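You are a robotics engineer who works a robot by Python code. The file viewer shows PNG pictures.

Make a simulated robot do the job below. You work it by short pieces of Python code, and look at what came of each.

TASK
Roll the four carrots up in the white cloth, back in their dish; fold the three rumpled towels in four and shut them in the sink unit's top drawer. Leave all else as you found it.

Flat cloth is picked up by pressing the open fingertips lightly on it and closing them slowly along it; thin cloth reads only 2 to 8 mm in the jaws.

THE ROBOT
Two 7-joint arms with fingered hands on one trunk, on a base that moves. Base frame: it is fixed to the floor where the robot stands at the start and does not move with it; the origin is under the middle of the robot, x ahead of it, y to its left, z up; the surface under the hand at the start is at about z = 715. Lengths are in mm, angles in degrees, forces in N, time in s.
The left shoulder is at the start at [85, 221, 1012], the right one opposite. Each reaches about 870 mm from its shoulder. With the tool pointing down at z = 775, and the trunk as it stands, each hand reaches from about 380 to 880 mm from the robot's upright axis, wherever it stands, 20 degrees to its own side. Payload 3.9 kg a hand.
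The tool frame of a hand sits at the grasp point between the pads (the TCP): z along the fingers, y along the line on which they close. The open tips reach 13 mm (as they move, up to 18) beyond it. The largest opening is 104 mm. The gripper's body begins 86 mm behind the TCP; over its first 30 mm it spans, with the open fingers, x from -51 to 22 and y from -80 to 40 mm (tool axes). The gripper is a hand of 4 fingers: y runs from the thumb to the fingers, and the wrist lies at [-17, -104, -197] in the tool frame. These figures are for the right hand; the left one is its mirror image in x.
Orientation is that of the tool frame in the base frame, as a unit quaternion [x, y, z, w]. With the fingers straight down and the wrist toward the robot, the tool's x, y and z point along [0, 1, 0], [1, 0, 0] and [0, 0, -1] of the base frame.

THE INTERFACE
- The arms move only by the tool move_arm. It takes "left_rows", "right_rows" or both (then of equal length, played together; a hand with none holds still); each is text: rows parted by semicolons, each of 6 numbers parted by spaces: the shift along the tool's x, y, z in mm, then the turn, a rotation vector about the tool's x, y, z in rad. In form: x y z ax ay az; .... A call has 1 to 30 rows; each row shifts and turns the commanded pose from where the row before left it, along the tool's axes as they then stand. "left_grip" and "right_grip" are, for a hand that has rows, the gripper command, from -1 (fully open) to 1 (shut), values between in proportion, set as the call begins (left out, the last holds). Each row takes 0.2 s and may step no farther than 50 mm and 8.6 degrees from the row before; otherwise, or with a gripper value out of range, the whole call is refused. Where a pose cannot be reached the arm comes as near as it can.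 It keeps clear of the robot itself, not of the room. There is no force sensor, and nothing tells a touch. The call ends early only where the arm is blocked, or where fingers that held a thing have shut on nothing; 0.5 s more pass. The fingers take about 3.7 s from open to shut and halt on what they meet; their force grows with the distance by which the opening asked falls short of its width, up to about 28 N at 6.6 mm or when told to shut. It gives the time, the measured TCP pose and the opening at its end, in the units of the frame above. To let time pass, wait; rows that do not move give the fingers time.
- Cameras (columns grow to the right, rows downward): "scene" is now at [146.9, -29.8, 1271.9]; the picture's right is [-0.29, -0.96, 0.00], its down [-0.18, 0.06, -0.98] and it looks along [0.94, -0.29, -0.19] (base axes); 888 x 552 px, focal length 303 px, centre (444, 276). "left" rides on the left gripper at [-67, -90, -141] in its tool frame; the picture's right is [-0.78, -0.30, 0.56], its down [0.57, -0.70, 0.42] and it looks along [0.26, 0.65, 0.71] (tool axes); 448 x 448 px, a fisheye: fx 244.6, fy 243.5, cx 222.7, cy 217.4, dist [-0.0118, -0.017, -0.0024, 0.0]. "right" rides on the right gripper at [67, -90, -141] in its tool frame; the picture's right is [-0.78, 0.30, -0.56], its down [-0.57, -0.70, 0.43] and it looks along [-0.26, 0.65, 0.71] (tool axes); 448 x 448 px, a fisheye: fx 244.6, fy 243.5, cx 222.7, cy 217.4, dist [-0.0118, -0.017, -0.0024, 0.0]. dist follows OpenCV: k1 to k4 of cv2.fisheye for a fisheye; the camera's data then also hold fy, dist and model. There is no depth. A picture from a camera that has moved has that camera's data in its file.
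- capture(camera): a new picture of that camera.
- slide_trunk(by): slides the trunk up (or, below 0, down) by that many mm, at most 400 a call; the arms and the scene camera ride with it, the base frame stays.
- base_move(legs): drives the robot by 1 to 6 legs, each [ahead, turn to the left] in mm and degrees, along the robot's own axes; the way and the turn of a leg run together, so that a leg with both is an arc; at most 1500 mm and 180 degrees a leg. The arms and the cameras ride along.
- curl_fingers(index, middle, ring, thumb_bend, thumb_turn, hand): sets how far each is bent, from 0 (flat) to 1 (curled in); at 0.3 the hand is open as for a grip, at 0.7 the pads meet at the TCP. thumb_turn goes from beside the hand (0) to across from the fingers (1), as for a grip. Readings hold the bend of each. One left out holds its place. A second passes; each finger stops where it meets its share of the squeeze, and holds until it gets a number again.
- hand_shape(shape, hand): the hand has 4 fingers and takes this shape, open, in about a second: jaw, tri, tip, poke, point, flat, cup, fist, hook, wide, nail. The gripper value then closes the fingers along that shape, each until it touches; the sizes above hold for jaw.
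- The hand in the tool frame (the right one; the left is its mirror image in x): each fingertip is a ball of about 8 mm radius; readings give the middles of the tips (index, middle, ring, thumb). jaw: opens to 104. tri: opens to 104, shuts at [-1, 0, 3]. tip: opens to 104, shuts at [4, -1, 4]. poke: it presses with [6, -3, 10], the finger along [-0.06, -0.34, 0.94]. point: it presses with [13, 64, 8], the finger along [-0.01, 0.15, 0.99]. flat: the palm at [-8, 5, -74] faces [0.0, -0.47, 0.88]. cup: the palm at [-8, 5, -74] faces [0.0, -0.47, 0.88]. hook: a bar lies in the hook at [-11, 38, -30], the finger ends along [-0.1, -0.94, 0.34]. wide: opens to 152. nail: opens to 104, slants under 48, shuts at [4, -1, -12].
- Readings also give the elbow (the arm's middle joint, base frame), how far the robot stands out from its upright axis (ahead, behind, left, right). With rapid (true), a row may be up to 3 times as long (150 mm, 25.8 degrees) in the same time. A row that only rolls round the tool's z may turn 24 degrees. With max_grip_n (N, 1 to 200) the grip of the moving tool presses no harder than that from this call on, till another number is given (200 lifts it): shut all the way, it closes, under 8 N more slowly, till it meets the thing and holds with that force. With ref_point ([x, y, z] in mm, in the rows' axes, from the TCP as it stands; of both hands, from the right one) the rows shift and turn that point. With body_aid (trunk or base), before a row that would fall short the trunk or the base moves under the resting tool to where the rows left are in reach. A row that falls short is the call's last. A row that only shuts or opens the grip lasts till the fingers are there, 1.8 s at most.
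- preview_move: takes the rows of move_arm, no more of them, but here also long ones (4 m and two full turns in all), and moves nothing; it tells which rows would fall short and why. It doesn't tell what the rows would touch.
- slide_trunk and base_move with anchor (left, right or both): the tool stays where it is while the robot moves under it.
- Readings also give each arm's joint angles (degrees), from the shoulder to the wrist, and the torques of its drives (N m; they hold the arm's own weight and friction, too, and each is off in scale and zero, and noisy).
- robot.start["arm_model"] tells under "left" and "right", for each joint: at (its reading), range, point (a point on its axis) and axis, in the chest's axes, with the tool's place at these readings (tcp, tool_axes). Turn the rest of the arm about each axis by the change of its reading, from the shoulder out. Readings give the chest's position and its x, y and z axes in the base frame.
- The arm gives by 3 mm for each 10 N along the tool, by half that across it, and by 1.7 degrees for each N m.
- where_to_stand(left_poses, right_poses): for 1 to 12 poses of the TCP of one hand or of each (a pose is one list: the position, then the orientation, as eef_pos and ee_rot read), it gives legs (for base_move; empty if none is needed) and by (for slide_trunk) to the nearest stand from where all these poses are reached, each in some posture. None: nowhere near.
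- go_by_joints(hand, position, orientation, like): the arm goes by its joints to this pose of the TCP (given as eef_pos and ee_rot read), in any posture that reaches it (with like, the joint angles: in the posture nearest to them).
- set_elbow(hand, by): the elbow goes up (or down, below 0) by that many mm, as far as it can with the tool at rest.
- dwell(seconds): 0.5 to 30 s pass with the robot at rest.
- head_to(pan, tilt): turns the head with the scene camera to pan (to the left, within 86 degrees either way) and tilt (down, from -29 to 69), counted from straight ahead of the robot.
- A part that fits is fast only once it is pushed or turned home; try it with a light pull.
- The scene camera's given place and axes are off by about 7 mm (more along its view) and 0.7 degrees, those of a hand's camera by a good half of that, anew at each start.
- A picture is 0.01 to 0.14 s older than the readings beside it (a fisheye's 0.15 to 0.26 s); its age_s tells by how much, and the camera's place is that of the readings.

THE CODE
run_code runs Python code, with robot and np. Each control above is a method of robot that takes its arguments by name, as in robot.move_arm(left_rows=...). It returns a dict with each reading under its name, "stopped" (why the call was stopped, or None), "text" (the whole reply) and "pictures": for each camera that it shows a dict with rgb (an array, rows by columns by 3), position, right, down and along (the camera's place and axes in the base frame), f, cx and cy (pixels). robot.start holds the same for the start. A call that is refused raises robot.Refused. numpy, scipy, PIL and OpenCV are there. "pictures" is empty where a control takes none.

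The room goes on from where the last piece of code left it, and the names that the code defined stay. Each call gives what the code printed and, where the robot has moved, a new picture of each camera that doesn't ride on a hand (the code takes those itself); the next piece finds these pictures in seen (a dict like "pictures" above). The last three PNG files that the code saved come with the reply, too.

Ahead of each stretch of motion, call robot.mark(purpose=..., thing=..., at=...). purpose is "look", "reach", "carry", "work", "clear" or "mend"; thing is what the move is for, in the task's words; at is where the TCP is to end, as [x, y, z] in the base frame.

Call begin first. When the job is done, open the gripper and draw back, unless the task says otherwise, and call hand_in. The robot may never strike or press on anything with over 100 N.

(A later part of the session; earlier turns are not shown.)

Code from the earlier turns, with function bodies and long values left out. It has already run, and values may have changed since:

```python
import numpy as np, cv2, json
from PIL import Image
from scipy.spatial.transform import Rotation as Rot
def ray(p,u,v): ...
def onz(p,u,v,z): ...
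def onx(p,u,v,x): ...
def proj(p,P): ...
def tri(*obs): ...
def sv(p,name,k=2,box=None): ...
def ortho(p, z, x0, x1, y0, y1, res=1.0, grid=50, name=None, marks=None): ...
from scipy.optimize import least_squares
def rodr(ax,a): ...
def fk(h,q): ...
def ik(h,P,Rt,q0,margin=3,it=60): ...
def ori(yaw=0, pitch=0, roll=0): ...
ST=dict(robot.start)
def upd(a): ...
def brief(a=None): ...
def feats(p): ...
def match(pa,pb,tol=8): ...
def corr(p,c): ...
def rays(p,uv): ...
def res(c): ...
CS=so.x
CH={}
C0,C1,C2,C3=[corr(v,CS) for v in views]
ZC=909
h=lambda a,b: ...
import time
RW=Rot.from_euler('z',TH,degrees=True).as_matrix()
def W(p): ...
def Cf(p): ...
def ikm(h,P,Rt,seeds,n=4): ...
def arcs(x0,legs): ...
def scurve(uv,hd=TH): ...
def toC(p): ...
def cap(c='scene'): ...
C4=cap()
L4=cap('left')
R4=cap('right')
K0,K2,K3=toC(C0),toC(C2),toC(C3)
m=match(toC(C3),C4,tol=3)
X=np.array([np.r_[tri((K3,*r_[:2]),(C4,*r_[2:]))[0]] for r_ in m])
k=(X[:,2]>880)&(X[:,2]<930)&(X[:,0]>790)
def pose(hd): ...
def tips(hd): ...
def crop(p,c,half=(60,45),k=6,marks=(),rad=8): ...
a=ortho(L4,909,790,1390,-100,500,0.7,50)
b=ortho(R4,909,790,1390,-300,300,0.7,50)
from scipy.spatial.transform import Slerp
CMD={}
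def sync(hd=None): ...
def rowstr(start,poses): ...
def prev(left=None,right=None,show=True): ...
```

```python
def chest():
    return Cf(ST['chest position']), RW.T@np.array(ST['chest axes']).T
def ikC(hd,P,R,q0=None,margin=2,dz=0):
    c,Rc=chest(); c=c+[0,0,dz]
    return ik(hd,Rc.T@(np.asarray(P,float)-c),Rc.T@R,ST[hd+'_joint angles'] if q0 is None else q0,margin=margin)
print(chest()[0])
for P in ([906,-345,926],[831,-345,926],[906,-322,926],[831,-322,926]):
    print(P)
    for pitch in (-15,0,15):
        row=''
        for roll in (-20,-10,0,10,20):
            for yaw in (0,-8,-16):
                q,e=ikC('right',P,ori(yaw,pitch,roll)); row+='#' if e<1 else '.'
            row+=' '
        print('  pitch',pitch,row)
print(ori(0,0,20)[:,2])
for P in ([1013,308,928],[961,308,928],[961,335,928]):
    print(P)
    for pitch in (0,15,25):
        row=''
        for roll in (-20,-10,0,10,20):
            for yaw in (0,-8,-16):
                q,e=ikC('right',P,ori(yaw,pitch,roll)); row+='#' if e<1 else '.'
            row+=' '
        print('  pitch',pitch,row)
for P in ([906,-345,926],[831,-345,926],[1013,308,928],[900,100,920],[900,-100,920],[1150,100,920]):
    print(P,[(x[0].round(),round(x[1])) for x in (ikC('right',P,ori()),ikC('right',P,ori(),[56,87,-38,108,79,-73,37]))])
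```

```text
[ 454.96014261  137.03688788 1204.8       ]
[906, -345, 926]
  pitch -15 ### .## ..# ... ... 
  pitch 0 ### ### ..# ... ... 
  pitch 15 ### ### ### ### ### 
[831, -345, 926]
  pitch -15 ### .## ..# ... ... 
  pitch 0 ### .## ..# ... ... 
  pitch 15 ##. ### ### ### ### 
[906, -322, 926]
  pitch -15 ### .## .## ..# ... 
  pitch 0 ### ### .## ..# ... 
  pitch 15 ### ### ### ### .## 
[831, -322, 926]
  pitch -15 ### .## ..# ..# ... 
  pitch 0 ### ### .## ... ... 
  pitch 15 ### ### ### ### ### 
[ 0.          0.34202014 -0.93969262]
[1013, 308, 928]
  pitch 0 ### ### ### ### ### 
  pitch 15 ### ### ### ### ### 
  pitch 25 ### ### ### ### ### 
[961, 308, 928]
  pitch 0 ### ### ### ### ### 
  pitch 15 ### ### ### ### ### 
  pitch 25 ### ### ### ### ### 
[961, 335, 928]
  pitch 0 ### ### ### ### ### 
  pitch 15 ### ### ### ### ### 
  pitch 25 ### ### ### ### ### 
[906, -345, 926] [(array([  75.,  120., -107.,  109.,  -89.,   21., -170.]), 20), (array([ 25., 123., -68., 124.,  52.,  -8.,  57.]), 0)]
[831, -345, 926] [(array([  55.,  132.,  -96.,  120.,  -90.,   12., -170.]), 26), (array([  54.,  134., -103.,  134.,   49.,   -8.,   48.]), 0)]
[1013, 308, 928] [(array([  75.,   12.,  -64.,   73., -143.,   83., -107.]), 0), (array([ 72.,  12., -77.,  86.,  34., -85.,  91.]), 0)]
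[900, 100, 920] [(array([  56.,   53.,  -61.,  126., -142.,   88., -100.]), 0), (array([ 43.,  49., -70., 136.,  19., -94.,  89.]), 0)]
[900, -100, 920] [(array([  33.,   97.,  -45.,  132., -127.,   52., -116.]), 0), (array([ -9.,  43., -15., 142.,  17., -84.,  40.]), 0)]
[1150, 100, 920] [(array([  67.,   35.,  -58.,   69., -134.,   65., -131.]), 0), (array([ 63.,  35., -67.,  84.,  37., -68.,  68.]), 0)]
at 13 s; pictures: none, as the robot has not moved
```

```python
REF=C4
def gray_ortho(p,box,res=1.0):
    im=ortho(p,ZC-1,*box,res,0); return cv2.cvtColor(im,cv2.COLOR_RGB2GRAY).astype(np.float32),im
def corrC(p,c):
    q=dict(p); Rr=Rot.from_rotvec(np.radians(c[:3])).as_matrix()
    for k in('right','down','along'): q[k]=Rr@p[k]
    q['position']=p['position']+np.array(c[3:6]); return q
def align(p,ref=None,box=(785,1400,-520,480),verbose=True,S=20,N=22):
    refs=ref if isinstance(ref,list) else [ref or REF]
    c=np.zeros(6)
    GA=[gray_ortho(r_,box)[0] for r_ in refs]
    for it in range(2):
        q=corrC(p,c); B,_=gray_ortho(q,box); B=cv2.GaussianBlur(B,(0,0),1.2); B=B-cv2.GaussianBlur(B,(0,0),8)
        P3=[];UV=[]
        for A in GA:
          A=cv2.GaussianBlur(A,(0,0),1.0); A=A-cv2.GaussianBlur(A,(0,0),8)
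          for i in range(N+2,A.shape[0]-N-2,20):
            for j in range(N+S,A.shape[1]-N-S,20):
                T=A[i-N:i+N,j-N:j+N]; i0=max(0,i-N-S); I=B[i0:i+N+S,j-N-S:j+N+S]
                if T.std()<2 or I.std()<2: continue
                r_=cv2.matchTemplate(I,T,cv2.TM_CCOEFF_NORMED); _,mx,_,(x,y)=cv2.minMaxLoc(r_)
                if mx<0.55 or x==0 or y==0 or x==r_.shape[1]-1 or y==r_.shape[0]-1: continue
                r2=r_.copy(); r2[max(0,y-5):y+6,max(0,x-5):x+6]=0
                if r2.max()>0.72*mx: continue
                dx=0.5*(r_[y,x-1]-r_[y,x+1])/(r_[y,x-1]-2*mx+r_[y,x+1]); dy=0.5*(r_[y-1,x]-r_[y+1,x])/(r_[y-1,x]-2*mx+r_[y+1,x])
                P3.append([box[1]-i,box[3]-j,ZC-1]); UV.append(proj(q,[box[1]-(i0+y+dy+N),box[3]-(j-S+x+dx),ZC-1]))
        P3=np.array(P3,float);UV=np.array(UV)
        if len(P3)<6:
            if verbose: print('few',len(P3))
            return p,None
        f=lambda c:np.r_[(proj(corrC(p,c),P3)-UV).ravel(),c[:3]/1.0*.4,c[3:]/6*.4]
        c=least_squares(lambda c:f(c),c,loss='soft_l1',f_scale=1).x
        c=least_squares(f,c,loss='cauchy',f_scale=0.4).x
    if verbose: print('n',len(P3),'med',np.median(abs(f(c))).round(2),'c',c.round(2))
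    return corrC(p,c),c
L4a,cl=align(L4); R4a,cr=align(R4)
for hd,p0,p1 in(('left',L4,L4a),('right',R4,R4a)):
    P,R=pose(hd); Rr=np.array([p1['right'],p1['down'],p1['along']]).T@np.array([p0['right'],p0['down'],p0['along']])
    print(hd,'TCP shift if all were arm error',(p1['position']+Rr@(P-p0['position'])-P).round(1))
a,ia=crop(C4,[890,-295,925],half=(115,55),k=7); b,ib=crop(R4a,[900,-290,925],half=(110,60),k=7)
print(ia,ib)
Image.fromarray(a).save('a.png');Image.fromarray(b).save('b.png')
```

```text
n 170 med 0.08 c [-0.34  0.61 -0.41 -4.59 -0.91 -3.98]
n 244 med 0.13 c [-0.27 -0.65 -0.24  1.85 -1.42 -0.78]
left TCP shift if all were arm error [-5.6 -2.4 -5.3]
right TCP shift if all were arm error [ 3.2 -2.4  0.6]
(569, 265, 7) (114, 351, 7)
at 13 s; pictures: a.png, b.png
```

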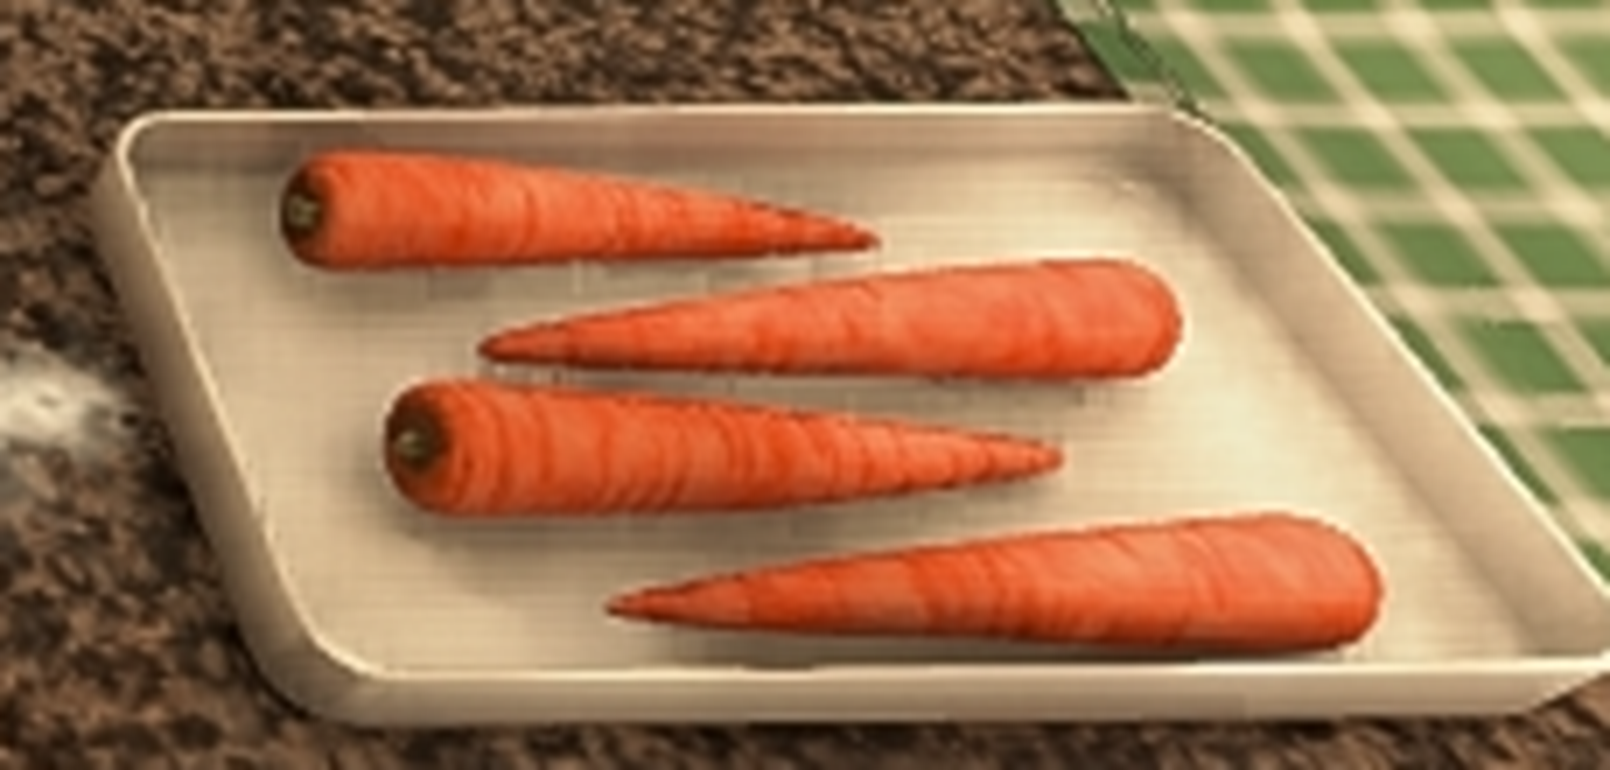

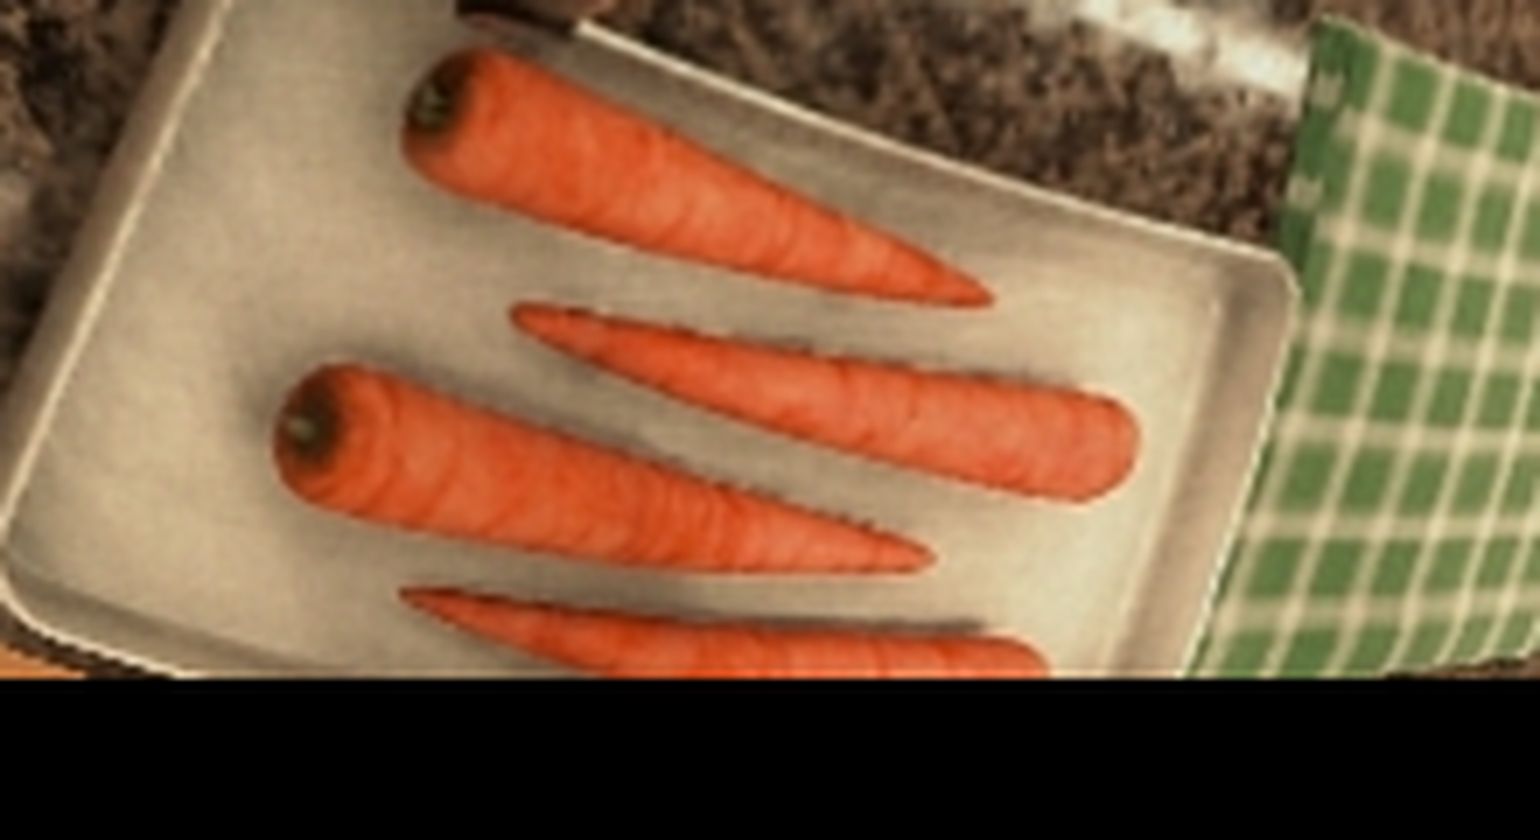

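```python
def px(info,x,y): return (info[0]+x/info[2]-.5, info[1]+y/info[2]-.5)
for nm,(x1,y1,x2,y2) in {'c1 stem':(303,212,431,101),'c1 tip':(872,240,986,298),'c2 tip':(487,349,519,314),'c3 stem':(409,441,300,427),'c3 tip':(1055,457,926,557),'c4 tip':(613,607,407,595),'c2 head':(1122,318,1086,448),'rim far right':(1205,122,1285,266)}.items():
    print(nm,tri((C4,*px(ia,x1,y1)),(R4a,*px(ib,x2,y2))))
for z in (930,935,940,945):
    print(z,'far rim',onz(C4,*px(ia,700,112),z).round(1),onz(R4a,*px(ib,900,152),z).round(1),'near rim',onz(C4,*px(ia,500,676),z).round(1),onz(R4a,*px(ib,60,634),z).round(1))
print('c4 head',onz(C4,*px(ia,1315,582),928))
print('near outer foot',onz(C4,*px(ia,800,720),908),'far inner foot',onz(C4,*px(ia,900,172),912),onz(R4a,*px(ib,1215,295),912))
```

```text
c1 stem (array([ 946.6, -183. ,  926.8]), [0.5, 0.5])
c1 tip (array([ 946.4, -347.7,  913.4]), [0.2, 0.2])
c2 tip (array([ 909.2, -224.5,  914.9]), [0.0, 0.0])
c3 stem (array([ 870.2, -181. ,  932.4]), [0.2, 0.2])
c3 tip (array([ 871.9, -349.9,  921.5]), [0.2, 0.2])
c4 tip (array([ 834. , -225.6,  914.1]), [0.4, 0.4])
c2 head (array([ 910.2, -385.3,  927.4]), [0.6, 0.6])
rim far right (array([ 974.6, -444.1,  929.3]), [2.3, 2.3])
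930 far rim [ 979.6 -306.6  930. ] [ 974.3 -293.5  930. ] near rim [ 808.5 -179.2  930. ] [ 802.8 -155.2  930. ]
935 far rim [ 975.4 -301.9  935. ] [ 973.5 -289.6  935. ] near rim [ 806.1 -175.9  935. ] [ 804.6 -153.4  935. ]
940 far rim [ 971.3 -297.2  940. ] [ 972.7 -285.7  940. ] near rim [ 803.8 -172.5  940. ] [ 806.4 -151.6  940. ]
945 far rim [ 967.1 -292.5  945. ] [ 971.9 -281.8  945. ] near rim [ 801.5 -169.2  945. ] [ 808.3 -149.9  945. ]
c4 head [ 833.58488051 -385.63316987  928.        ]
near outer foot [ 807.49941645 -261.07806267  908.        ] far inner foot [ 971.80737331 -370.19376936  912.        ] [ 963.18980911 -433.85007295  912.        ]
at 13 s; pictures: none, as the robot has not moved
```

```python
def dense(start,wps,blend=40):
    pts=[(np.asarray(start[0],float),start[1],1.0)]+[(np.asarray(w[0],float),w[1],(w[2] if len(w)>2 else 1.0)) for w in wps]
    Ps=[pts[0][0]];Rs=[Rot.from_matrix(pts[0][1]).as_quat()];Sp=[pts[1][2]]
    for a,b in zip(pts[:-1],pts[1:]):
        ra,rb=Rot.from_matrix(a[1]),Rot.from_matrix(b[1])
        L=max(np.linalg.norm(b[0]-a[0]),np.degrees((ra.inv()*rb).magnitude())*5.8,1e-3)
        n=max(1,int(np.ceil(L))); t=np.arange(1,n+1)/n
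        sl=Slerp([0,1],Rot.concatenate([ra,rb]))(t).as_quat()
        for i in range(n):
            Ps.append(a[0]+(b[0]-a[0])*t[i]); q=sl[i]
            Rs.append(q if q@Rs[-1]>0 else -q); Sp.append(b[2])
    X=np.c_[np.array(Ps),np.array(Rs)]; Sp=np.array(Sp)
    k=int(min(blend,len(X)-1))
    if k>1:
        pad=np.vstack([2*X[0]-X[k:0:-1],X,2*X[-1]-X[-2:-k-2:-1]])
        w=np.hanning(2*k+1); w/=w.sum()
        X=np.stack([np.convolve(pad[:,j],w,'valid') for j in range(7)],1)
    return X,Sp
def timed(start,wps,v=46,acc=22,blend=40):
    X,Sp=dense(start,wps,blend); R=Rot.from_quat(X[:,3:])
    ds=np.maximum(np.linalg.norm(np.diff(X[:,:3],axis=0),axis=1),np.degrees((R[:-1].inv()*R[1:]).magnitude())*5.8)+1e-6
    vm=v*Sp.copy(); vm[0]=vm[-1]=min(3,vm.min())
    for i in range(1,len(vm)): vm[i]=min(vm[i],np.sqrt(vm[i-1]**2+2*acc*ds[i-1]))
    for i in range(len(vm)-2,-1,-1): vm[i]=min(vm[i],np.sqrt(vm[i+1]**2+2*acc*ds[i]))
    T=np.r_[0,np.cumsum(2*ds/(vm[1:]+vm[:-1]))]
    return X,T
def samp(X,T,n):
    t=np.arange(1,n+1)/n*T[-1]
    Y=np.stack([np.interp(t,T,X[:,j]) for j in range(7)],1)
    return [(y[:3],Rot.from_quat(y[3:]).as_matrix()) for y in Y]
def play(seq,grips={},check=True,**kw):
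    n=len(next(iter(seq.values())))
    if check:
        st=0
        t=robot.preview_move(**{k+'_rows':rowstr(CMD[k],(s if n<=30 else [s[i] for i in np.linspace(0,n-1,30).round().astype(int)])) for k,s in seq.items()})['text']
        if 'every row is in reach' not in t:
            print('NOT MOVED:',t); raise RuntimeError('preview')
    nc=int(np.ceil(n/30)); cut=np.linspace(0,n,nc+1).round().astype(int)
    for i,j in zip(cut[:-1],cut[1:]):
        a={k+'_rows':rowstr(CMD[k],s[i:j]) for k,s in seq.items()}
        for k,g in grips.items():
            if g is not None: a[k+'_grip']=float(g)
        r_=upd(robot.move_arm(**a,**kw))
        for k,s in seq.items(): CMD[k]=s[j-1]
        if r_['stopped']:
            print('STOPPED',r_['stopped']); break
    for k in seq: rep(k)
    return r_
def rep(k):
    P,R=pose(k); e=Rot.from_matrix(R@CMD[k][1].T).as_rotvec()
    print(k,'at',P.round(1),'err',(P-CMD[k][0]).round(1),np.degrees(e).round(1),'w',ST[k+'_grip_width'],'q',np.round(ST[k+'_joint angles']).astype(int).tolist(),'t',ST['t'])
def G(w): return float(np.clip(1-w/52,-1,1))
def go(left=None,right=None,lw=None,rw=None,v=46,blend=40,nmin=1,hold=0,acc=22,dry=False,**kw):
    tr={k:timed(CMD[k],w,v=v,blend=blend,acc=acc) for k,w in(('left',left),('right',right)) if w}
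    n=max(nmin,int(np.ceil(max(T[-1] for X,T in tr.values()))))
    seq={k:samp(X,T,n) for k,(X,T) in tr.items()}
    for k in seq: seq[k]+=[seq[k][-1]]*hold
    if dry:
        m=len(next(iter(seq.values())))
        print(m,'rows:',robot.preview_move(**{k+'_rows':rowstr(CMD[k],(s if m<=30 else [s[i] for i in np.linspace(0,m-1,30).round().astype(int)])) for k,s in seq.items()})['text'].split('\n')[0:2]); return seq
    return play(seq,{'left':None if lw is None else G(lw),'right':None if rw is None else G(rw)},**kw)
def grip(lw=None,rw=None,n=1,**kw):
    seq={k:[CMD[k]]*n for k,w in(('left',lw),('right',rw)) if w is not None}
    return play(seq,{'left':None if lw is None else G(lw),'right':None if rw is None else G(rw)},check=False,**kw)
def mark(purpose,thing,at): robot.mark(purpose=purpose,thing=thing,at=[round(float(x),1) for x in W(at)])
def hands(name='h.png',k=2):
    global LC,RC
    LC,RC=cap('left'),cap('right')
    Image.fromarray(np.hstack([LC['rgb'],RC['rgb']])).resize((int(896*k),int(448*k)),Image.LANCZOS).save(name)
sync()
mark('reach','carrot',[910,-348,985])
upd(robot.hand_shape(shape='tri',hand='right')); print(ST['right_fingertips'])
go(left=[([850,600,1090],ori(15,10))],right=[([915,-345,1030],ori(0,15)),([908,-348,985],ori(0,15))],rw=42)
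print(ST['right_fingertips'],tips('right').round())
hands()
```

```text
[[12.6, 59.4, 3.0], [-11.1, 60.5, 3.5], [-29.6, -7.1, -48.4], [-0.2, -60.0, 1.2]]
NOT MOVED: right hand would fall short: row 6, 7, 8 (row 6: joint 7 at its end (1 is at the shoulder); short by 23.0 mm and 1.0 degrees; another posture of the arm reaches the last pose; with body_aid the robot looks for a place from which the rows are in reach)
left fingertips at the last pose, as now bent (base frame): [[963.0, 514.0, 1098.0], [960.0, 536.0, 1097.0], [956.0, 560.0, 1101.0], [845.0, 506.0, 1079.0]]
right fingertips at the last pose, as now bent (base frame): [[929.0, -427.0, 997.0], [928.0, -450.0, 997.0], [849.0, -461.0, 1031.0], [813.0, -428.0, 969.0]]
Traceback (most recent call last):
  File "code18", line 74, in <module>
    go(left=[([850,600,1090],ori(15,10))],right=[([915,-345,1030],ori(0,15)),([908,-348,985],ori(0,15))],rw=42)
    ~~^^^^^^^^^^^^^^^^^^^^^^^^^^^^^^^^^^^^^^^^^^^^^^^^^^^^^^^^^^^^^^^^^^^^^^^^^^^^^^^^^^^^^^^^^^^^^^^^^^^^^^^^^
  File "code18", line 62, in go
    return play(seq,{'left':None if lw is None else G(lw),'right':None if rw is None else G(rw)},**kw)
  File "code18", line 38, in play
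    print('NOT MOVED:',t); raise RuntimeError('preview')
                           ^^^^^^^^^^^^^^^^^^^^^^^^^^^^^
RuntimeError: preview
at 14 s; pictures: scene
```

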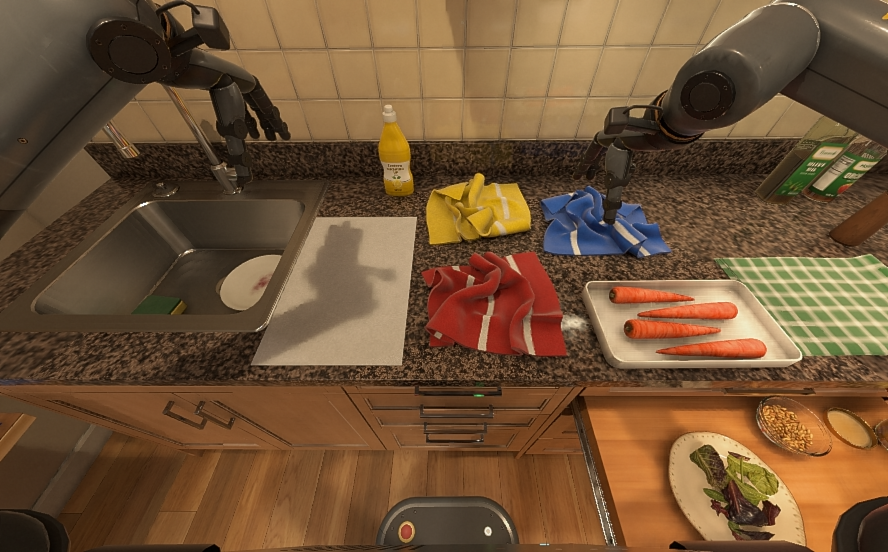

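```python
def ok(hd,seq):
    t=robot.preview_move(**{hd+'_rows':rowstr(CMD[hd],seq)})['text']
    return 'every row is in reach' in t, t
cv_=137
t0=time.time()
for z,pitch in((925,0),(925,15)):
  for hd,sg in(('right',1),('left',-1)):
    out={}
    for yaw in(-45,0,30,60,90):
        rows=[]
        for u in(1200,1100,1000,900,820):
            row=''
            for dv in(300,200,100,0,-100,-200,-300,-400,-490):
                o,t=ok(hd,[([u,cv_+sg*dv,z],ori(sg*yaw,pitch))]); row+='#' if o else '.'
            rows.append(row)
        out[yaw]=rows
    print(hd,'z',z,'pitch',pitch,'inward yaw -45,0,30,60,90')
    for i,u in enumerate((1200,1100,1000,900,820)): print('%5d'%u,*[out[k][i] for k in out],sep='   ')
    print(time.time()-t0)
    if time.time()-t0>100: break
```

```text
right z 925 pitch 0 inward yaw -45,0,30,60,90
 1200   ....#####   ..#####..   .........   .........   .........
 1100   ..#######   .#######.   .####....   .........   .........
 1000   ..#######   .#######.   ######...   .........   .........
  900   .########   ########.   ######...   ####.....   .........
  820   .########   .####.##.   ######...   #####....   .........
26.27067255973816
left z 925 pitch 0 inward yaw -45,0,30,60,90
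 1200   ...######   ..#######   ..######.   ...###...   .........
 1100   ..#######   .########   .########   .########   ..#####..
 1000   ..#######   .########   .########   .########   .########
  900   .########   #########   #########   #########   .########
  820   .##....##   ###....##   ####...##   ####.####   #########
47.76698446273804
right z 925 pitch 15 inward yaw -45,0,30,60,90
 1200   ...######   ..#####..   ..##.....   .........   .........
 1100   ..#######   .#######.   #####....   .........   .........
 1000   ..#######   .#######.   ######...   ###......   .........
  900   ..#######   ########.   ######...   ####.....   .........
  820   ..####.##   .###...#.   ###..#...   ####.....   .#.......
72.27261781692505
left z 925 pitch 15 inward yaw -45,0,30,60,90
 1200   ...######   ..#######   .#######.   ..####...   .........
 1100   ..#######   .########   #########   ########.   ..#####..
 1000   ..#######   .########   #########   #########   ########.
  900   ..#######   #########   #########   #########   #########
  820   ..#.....#   .###....#   ###....##   ###..####   #########
93.75545239448547
at 14 s; pictures: scene
```

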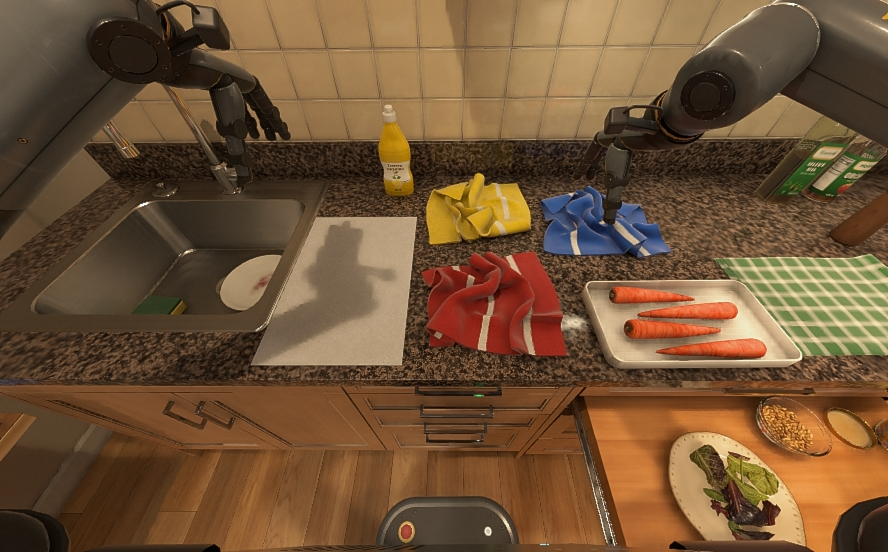

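```python
def fkC(hd,q):
    c,Rc=chest(); p,R,pts,ax=fk(hd,q); return c+Rc@p,Rc@R,c+pts@Rc.T
q0=np.array(ST['right_joint angles'])
for seed in ([49,72,-16,122,69,-97,49],[50,80,-30,115,70,-50,20],[56,87,-38,108,79,-50,17]):
    q1,e=ikC('right',[915,-340,1040],ori(0,10),seed); print(q1.round(),e,fkC('right',q1)[2][3].round())
for t in np.linspace(0,1,9):
    P,R,pts=fkC('right',q0+(q1-q0)*t); print(P.round(),'z',R[:,2].round(2),'elb',pts[3].round(),'wr',pts[6].round())
qq=q1
for P,R in(([908,-348,928],ori(0,10)),([871,-232,928],ori()),([834,-348,928],ori()),([946,-230,928],ori()),([1000,100,1020],ori(0,15)),([1039,308,930],ori(0,25)),([961,380,930],ori(0,25))):
    qq,e=ikC('right',P,R,qq); print(P,qq.round(),round(e,1),fkC('right',qq)[2][3].round())
```

```text
[-21.  54.  36. 129.  61. -72.  10.] 0.027659322351995565 [ 465. -328. 1057.]
[ 31. 140. -63. 133.  77.  -3.  41.] 0.4154942340189523 [ 484. -296. 1400.]
[ 33. 139. -64. 133.  79.  -4.  38.] 0.4513683673829993 [ 481. -298. 1397.]
[1010. -105. 1111.] z [-0.01  0.   -1.  ] elb [ 656. -348. 1252.] wr [ 940. -122. 1264.]
[ 967.  -45. 1116.] z [-0.14  0.52 -0.84] elb [ 628. -356. 1264.] wr [ 916. -124. 1257.]
[ 951.  -11. 1152.] z [-0.06  0.89 -0.45] elb [ 602. -360. 1279.] wr [ 900. -132. 1259.]
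[ 969.  -14. 1192.] z [ 0.28  0.96 -0.04] elb [ 576. -359. 1296.] wr [ 895. -149. 1263.]
[1005.  -59. 1210.] z [0.72 0.69 0.12] elb [ 552. -355. 1315.] wr [ 896. -177. 1263.]
[1031. -135. 1193.] z [ 0.97  0.22 -0.06] elb [ 530. -346. 1334.] wr [ 897. -217. 1255.]
[1026. -220. 1148.] z [ 0.88 -0.16 -0.45] elb [ 511. -334. 1355.] wr [ 889. -266. 1236.]
[ 983. -292. 1091.] z [ 0.52 -0.24 -0.82] elb [ 495. -318. 1376.] wr [ 863. -316. 1208.]
[ 915. -340. 1040.] z [ 0.17  0.   -0.99] elb [ 481. -298. 1397.] wr [ 818. -357. 1178.]
[908, -348, 928] [  93.  127. -137.  122.   23.   -8.   66.] 0.4 [ 471. -353. 1283.]
[871, -232, 928] [ 106.  130. -145.  142.   34.  -35.   57.] 2.1 [ 464. -354. 1263.]
[834, -348, 928] [  91.  140. -128.  134.   66.  -25.   22.] 0.2 [ 416. -332. 1282.]
[946, -230, 928] [ 107.  111. -142.  130.   36.  -30.   70.] 0.3 [ 557. -361. 1294.]
[1000, 100, 1020] [ 114.   57. -121.  132.   34.  -64.  122.] 0.1 [ 771. -210. 1359.]
[1039, 308, 930] [ 102.   10. -116.   91.   35.  -73.  132.] 0.0 [ 826.   -0. 1256.]
[961, 380, 930] [ 103.   -3. -110.   88.   41.  -83.  132.] 0.4 [ 803.   60. 1241.]
at 14 s; pictures: none, as the robot has not moved
```

```python
def manifold(hd,P,R,q,steps=14,d=10):
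    out=[]
    c,Rc=chest()
    for sg in(1,-1):
        qq=np.array(q,float); last=None; lst=[]
        for k in range(steps):
            p,Rr,pts,axs=fk(hd,qq); J=np.vstack([np.cross(axs,p-pts).T,200*axs.T]); n=np.linalg.svd(J)[2][-1]
            if last is None: n=n*sg*np.sign(n[2])
            elif n@last<0: n=-n
            last=n; q2,e=ikC(hd,P,R,qq+n*d)
            if e>1 or np.abs(q2-qq).max()<1: break
            qq=q2; lst.append(qq)
        out=out+lst if sg==1 else lst[::-1]+[np.array(q)]+out
    return out
for P,R in(([910,-345,1020],ori(0,5)),([910,-348,928],ori()),([834,-348,928],ori())):
    q1,e=ikC('right',P,R,[-21,54,36,129,61,-72,10]); print(P)
    for q in manifold('right',P,R,q1,steps=8,d=18): print('  ',q.round(),fkC('right',q)[2][3].round())
```

```text
[910, -345, 1020]
   [  24.   10.   46.  123.   19. -113.  -28.] [ 674. -145.  958.]
   [  20.   13.   44.  124.   23. -112.  -24.] [ 656. -161.  953.]
   [  12.   20.   40.  125.   33. -107.  -16.] [ 616. -197.  950.]
   [   4.   28.   37.  126.   41. -100.   -8.] [ 574. -235.  960.]
   [ -4.  37.  35. 126.  49. -93.  -1.] [ 533. -272.  982.]
   [-12.  46.  33. 127.  56. -84.   5.] [ 498. -306. 1018.]
   [-21.  56.  34. 127.  62. -74.  10.] [ 469. -333. 1063.]
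   [-30.  65.  36. 127.  67. -64.  15.] [ 449. -351. 1114.]
   [-41.  73.  40. 126.  71. -55.  18.] [ 439. -361. 1165.]
   [-53.  80.  46. 126.  74. -47.  21.] [ 436. -364. 1211.]
   [-64.  84.  53. 125.  76. -41.  23.] [ 438. -363. 1244.]
[910, -348, 928]
   [-64.  94.  36. 119.  68. -29.  31.] [ 480. -368. 1260.]
   [-58.  92.  32. 120.  68. -32.  29.] [ 475. -370. 1245.]
   [-46.  85.  26. 120.  66. -39.  25.] [ 463. -370. 1207.]
   [-36.  75.  22. 121.  64. -48.  20.] [ 455. -364. 1157.]
   [-29.  64.  22. 121.  60. -58.  14.] [ 455. -348. 1102.]
   [-22.  53.  22. 121.  55. -68.   8.] [ 465. -323. 1049.]
   [-15.  43.  25. 121.  49. -77.   2.] [ 484. -290. 1003.]
   [ -8.  32.  28. 120.  43. -85.  -5.] [ 513. -252.  967.]
   [ -1.  23.  32. 120.  36. -92. -13.] [ 547. -211.  944.]
   [  6.  14.  36. 119.  27. -98. -21.] [ 586. -171.  933.]
   [  14.    7.   42.  118.   19. -102.  -30.] [ 625. -134.  934.]
   [  23.    1.   49.  117.   10. -105.  -39.] [ 663. -102.  946.]
   [  32.   -4.   57.  115.    1. -106.  -48.] [699. -75. 966.]
   [  41.   -7.   66.  114.   -7. -105.  -56.] [731. -53. 992.]
[834, -348, 928]
   [-63.  72.  39. 131.  66. -40.  18.] [ 387. -346. 1203.]
   [-53.  63.  35. 131.  64. -49.  13.] [ 380. -335. 1151.]
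   [-43.  54.  33. 131.  61. -60.   8.] [ 382. -316. 1095.]
   [-35.  44.  33. 132.  57. -70.   2.] [ 396. -290. 1041.]
   [-26.  34.  34. 131.  52. -79.  -4.] [ 421. -257.  994.]
   [-18.  25.  36. 131.  46. -88. -11.] [ 456. -221.  957.]
   [-10.  16.  39. 131.  39. -96. -18.] [ 498. -184.  933.]
   [  -1.    8.   44.  130.   31. -103.  -26.] [ 544. -148.  921.]
   [   8.    2.   49.  129.   23. -108.  -34.] [ 590. -116.  922.]
   [  17.   -3.   55.  128.   14. -111.  -43.] [634. -90. 933.]
   [  27.   -6.   63.  127.    6. -113.  -52.] [675. -68. 952.]
   [  39.   -8.   73.  125.   -5. -113.  -64.] [721. -47. 984.]
at 14 s; pictures: none, as the robot has not moved
```

```python
q1,e=ikC('right',[912,-345,1050],ori(0,5),[-33,68,40,128,69,-63,15]); print(q1.round(),e)
good=True
for t in np.linspace(0,1,9):
    P,R,pts=fkC('right',q0+(q1-q0)*t); print(P.round(),'z',R[:,2].round(2),'elb',pts[3].round(),'wr',pts[6].round())
    if P[2]<1030 or P[0]>1180 or pts[6][2]>1330: good=False
def goj(hd,P,R,like=None):
    kw=dict(hand=hd,position=[float(x) for x in W(P)],orientation=[float(x) for x in Rot.from_matrix(RW@R).as_quat()])
    if like is not None: kw['like']=[float(x) for x in like]
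    r_=upd(robot.go_by_joints(**kw)); CMD[hd]=(np.array(P,float),R); print(r_['stopped']); rep(hd)
if good:
    goj('right',[912,-345,1050],ori(0,5),q1)
    go(left=[([850,600,1090],ori(15,10))],right=[([910,-348,985],ori(0,0))],rw=42)
    print(ST['right_fingertips'],tips('right').round(),Cf(ST['right_elbow']),Cf(ST['left_elbow']))
    hands()
```

```text
[-32.  70.  40. 126.  72. -65.  16.] 0.007560394759690935
[1010. -105. 1111.] z [-0.01  0.   -1.  ] elb [ 656. -348. 1252.] wr [ 940. -122. 1264.]
[ 987.   10. 1162.] z [-0.05  0.67 -0.74] elb [ 650. -353. 1226.] wr [ 923. -100. 1274.]
[ 981.   49. 1268.] z [-0.01  1.   -0.1 ] elb [ 637. -358. 1201.] wr [ 911. -103. 1297.]
[1005.   -3. 1365.] z [0.23 0.8  0.55] elb [ 618. -362. 1178.] wr [ 908. -133. 1319.]
[1046. -117. 1398.] z [0.59 0.24 0.78] elb [ 593. -365. 1158.] wr [ 909. -185. 1325.]
[1072. -241. 1349.] z [ 0.83 -0.34  0.45] elb [ 563. -367. 1143.] wr [ 908. -245. 1310.]
[1059. -330. 1244.] z [ 0.79 -0.58 -0.19] elb [ 529. -367. 1133.] wr [ 896. -300. 1276.]
[1002. -362. 1131.] z [ 0.49 -0.42 -0.76] elb [ 491. -364. 1131.] wr [ 869. -340. 1234.]
[ 912. -345. 1050.] z [ 0.09 -0.   -1.  ] elb [ 453. -359. 1137.] wr [ 828. -362. 1196.]
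None
right at [ 911.7 -344.9 1049.5] err [-0.3  0.1 -0.5] [-0.1 -0.   0.1] w 103.7 q [-32, 69, 40, 126, 71, -66, 16] t 18.0
left at [ 848.9  599.6 1090.4] err [-1.1 -0.4  0.4] [ 0.1 -0.1  0.1] w 103.7 q [-8, 38, 40, 144, 45, -100, 18] t 20.1
right at [ 909.8 -348.1  985.9] err [-0.2 -0.1  0.9] [ 0.1 -0.2  0.1] w 42.6 q [-31, 70, 31, 123, 68, -62, 16] t 20.1
[[9.4, 28.1, 3.7], [-10.6, 29.2, 3.5], [-29.5, -7.1, -52.4], [0.0, -30.5, 2.9]] [[ 938. -339.  982.]
 [ 939. -359.  983.]
 [ 902. -378. 1038.]
 [ 879. -348.  983.]] [ 456.59050512 -358.78953529 1132.        ] [501.33454916 552.69528659 986.9       ]
at 20 s; pictures: scene, h.png
```

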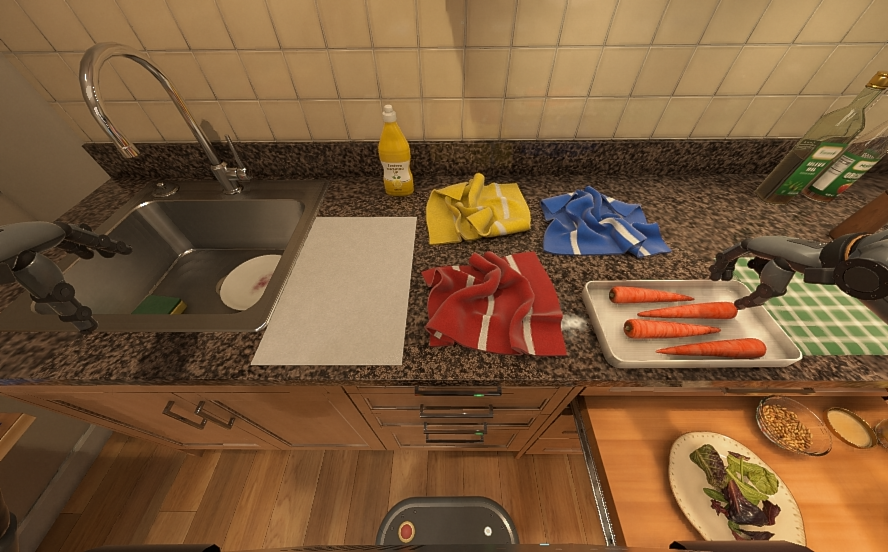

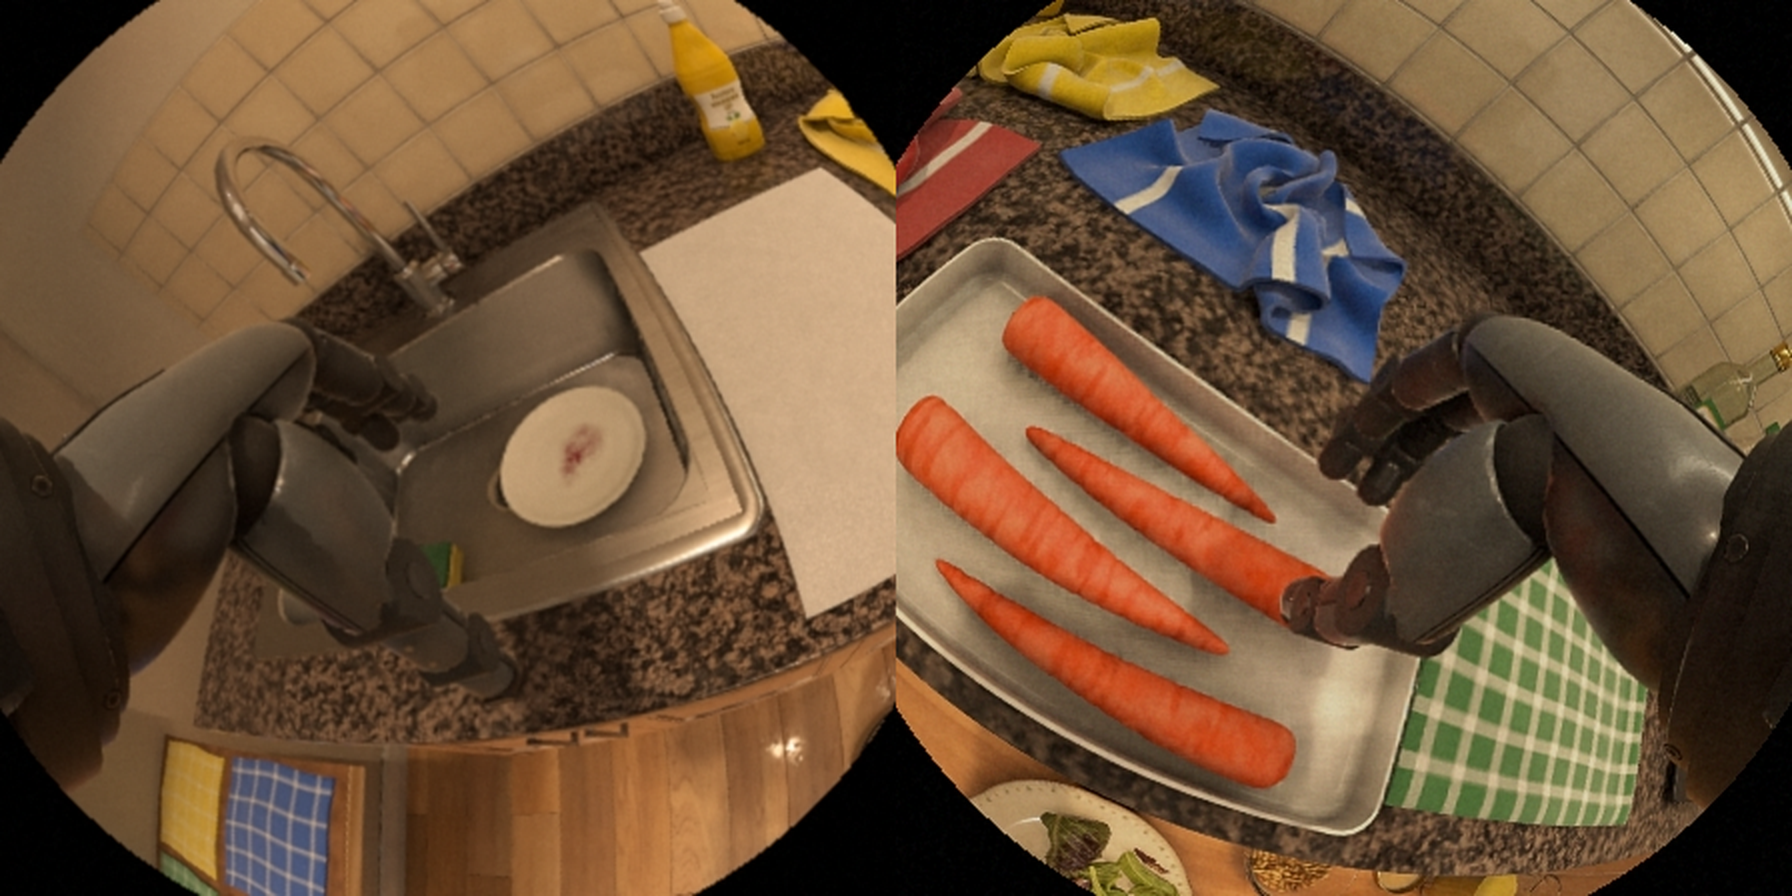

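```python
C5=cap(); REF=C5
def toolerr(hd,p=None,**kw):
    p0=p or cap(hd); p1,c=align(p0,**kw)
    if c is None: return None,p0
    P,R=pose(hd); Rr=np.array([p1['right'],p1['down'],p1['along']]).T@np.array([p0['right'],p0['down'],p0['along']])
    d=p1['position']+Rr@(P-p0['position'])-P
    print(hd,'camera says TCP shift',d.round(1)); return d,p1
dr,RA=toolerr('right',RC); dl,LA=toolerr('left',LC)
def bright(im,g=0.55): return (255*(im/255.)**g).astype(np.uint8)
a,ia=crop(C5,pose('right')[0],half=(45,40),k=9,marks=tips('right')); b,ib=crop(RC,pose('right')[0],half=(55,60),k=6,marks=tips('right'))
Image.fromarray(bright(np.hstack([a,b]))).save('a.png')
a,ia=crop(C5,pose('left')[0],half=(60,60),k=6,marks=tips('left')); b,ib=crop(LC,pose('left')[0],half=(80,90),k=4,marks=tips('left'))
Image.fromarray(bright(np.hstack([a,b]))).save('b.png')
```

```text
n 145 med 0.06 c [-0.2  -1.05 -0.38  3.62 -3.03 -1.31]
right camera says TCP shift [ 5.7 -4.1  0.6]
few 0
at 20 s; pictures: a.png, b.png
```

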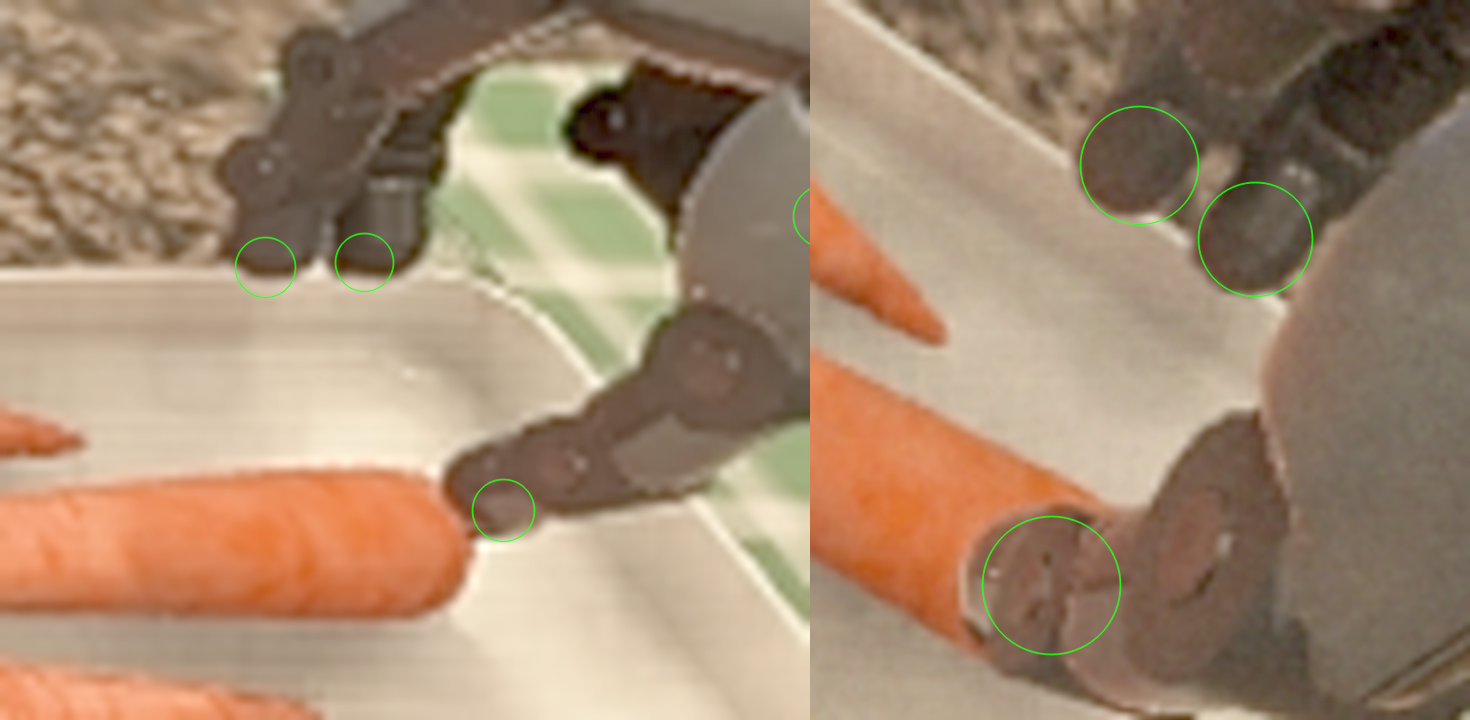

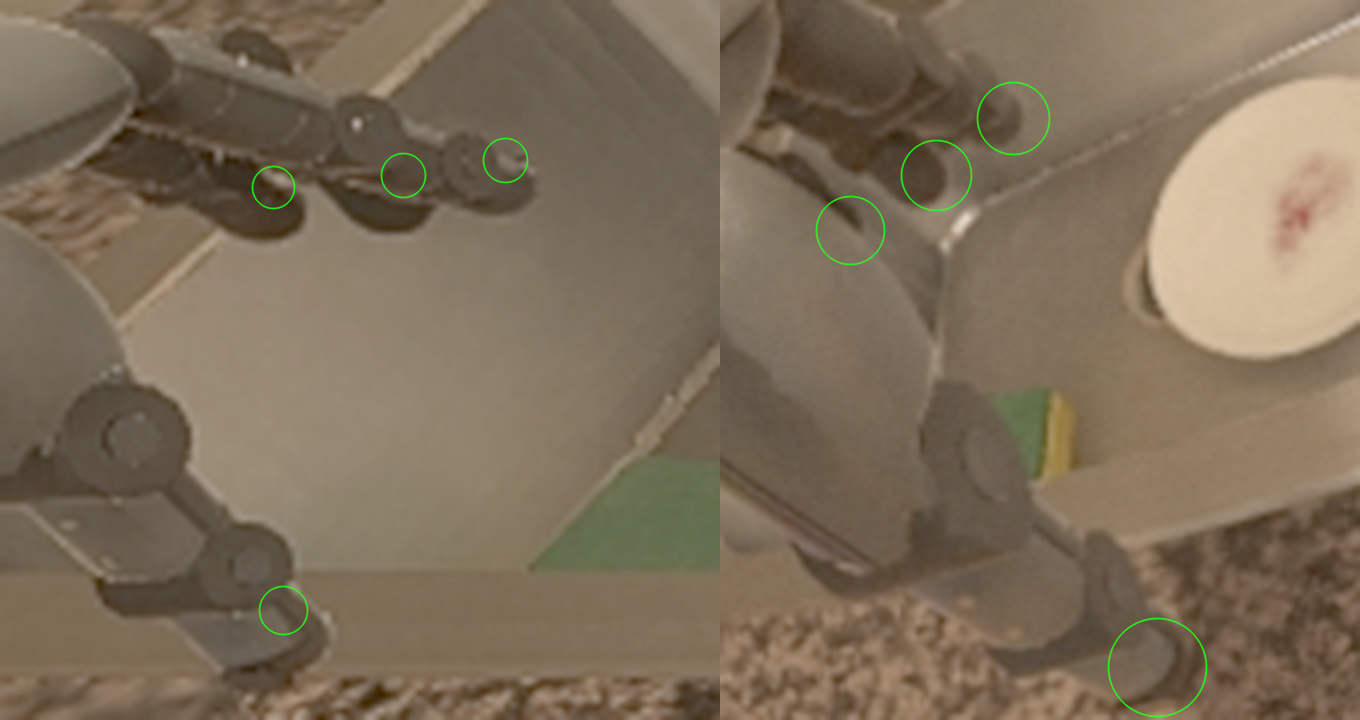

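```python
OFF={'left':np.zeros(3),'right':np.zeros(3)}
def pose(hd):
    return Cf(ST[hd+'_eef_pos'])+OFF[hd], RW.T@Rot.from_quat(ST[hd+'_ee_rot']).as_matrix()
def setoff(hd,o):
    o=np.array(o,float); CMD[hd]=(CMD[hd][0]+o-OFF[hd],CMD[hd][1]); OFF[hd]=o
def toolerr(hd,p=None,**kw):
    p0=p or cap(hd); p1,c=align(p0,**kw)
    if c is None: return None,p0
    P=pose(hd)[0]-OFF[hd]; Rr=np.array([p1['right'],p1['down'],p1['along']]).T@np.array([p0['right'],p0['down'],p0['along']])
    d=p1['position']+Rr@(P-p0['position'])-P
    print(hd,'camera says TCP shift',d.round(1),'OFF',OFF[hd]); return d,p1
setoff('right',[5,-3,0.5]); setoff('left',[-6,-2,-5])
mark('reach','carrot',[913,-355,929])
go(right=[([913,-355,960],ori()),([913,-355,929],ori(),0.5)],blend=10)
print(tips('right').round(1))
grip(rw=0,max_grip_n=10)
print(tips('right').round(1))
mark('carry','carrot',[1039,308,931])
go(right=[([910,-350,985],ori())])
hands()
```

```text
right at [ 913.  -355.1  928.7] err [ 0.  -0.1 -0.3] [ 0.1 -0.1 -0. ] w 42.6 q [-32, 68, 22, 121, 62, -55, 15] t 21.3
[[ 941.1 -345.7  925.1]
 [ 942.2 -365.7  925.2]
 [ 905.8 -384.7  981. ]
 [ 882.5 -355.1  925.8]]
right at [ 913.2 -355.2  929. ] err [ 0.2 -0.2  0. ] [ 0.1 -0.2  0.1] w 24.6 q [-32, 68, 22, 121, 62, -55, 15] t 23.0
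[[ 932.  -346.7  925. ]
 [ 934.2 -366.5  924.7]
 [ 905.2 -386.4  987.4]
 [ 891.8 -354.8  926.7]]
right at [ 909.8 -350.1  984.8] err [-0.2 -0.1 -0.2] [ 0.  -0.2  0.1] w 24.1 q [-33, 69, 31, 124, 67, -62, 15] t 24.0
at 24 s; pictures: scene, h.png
```

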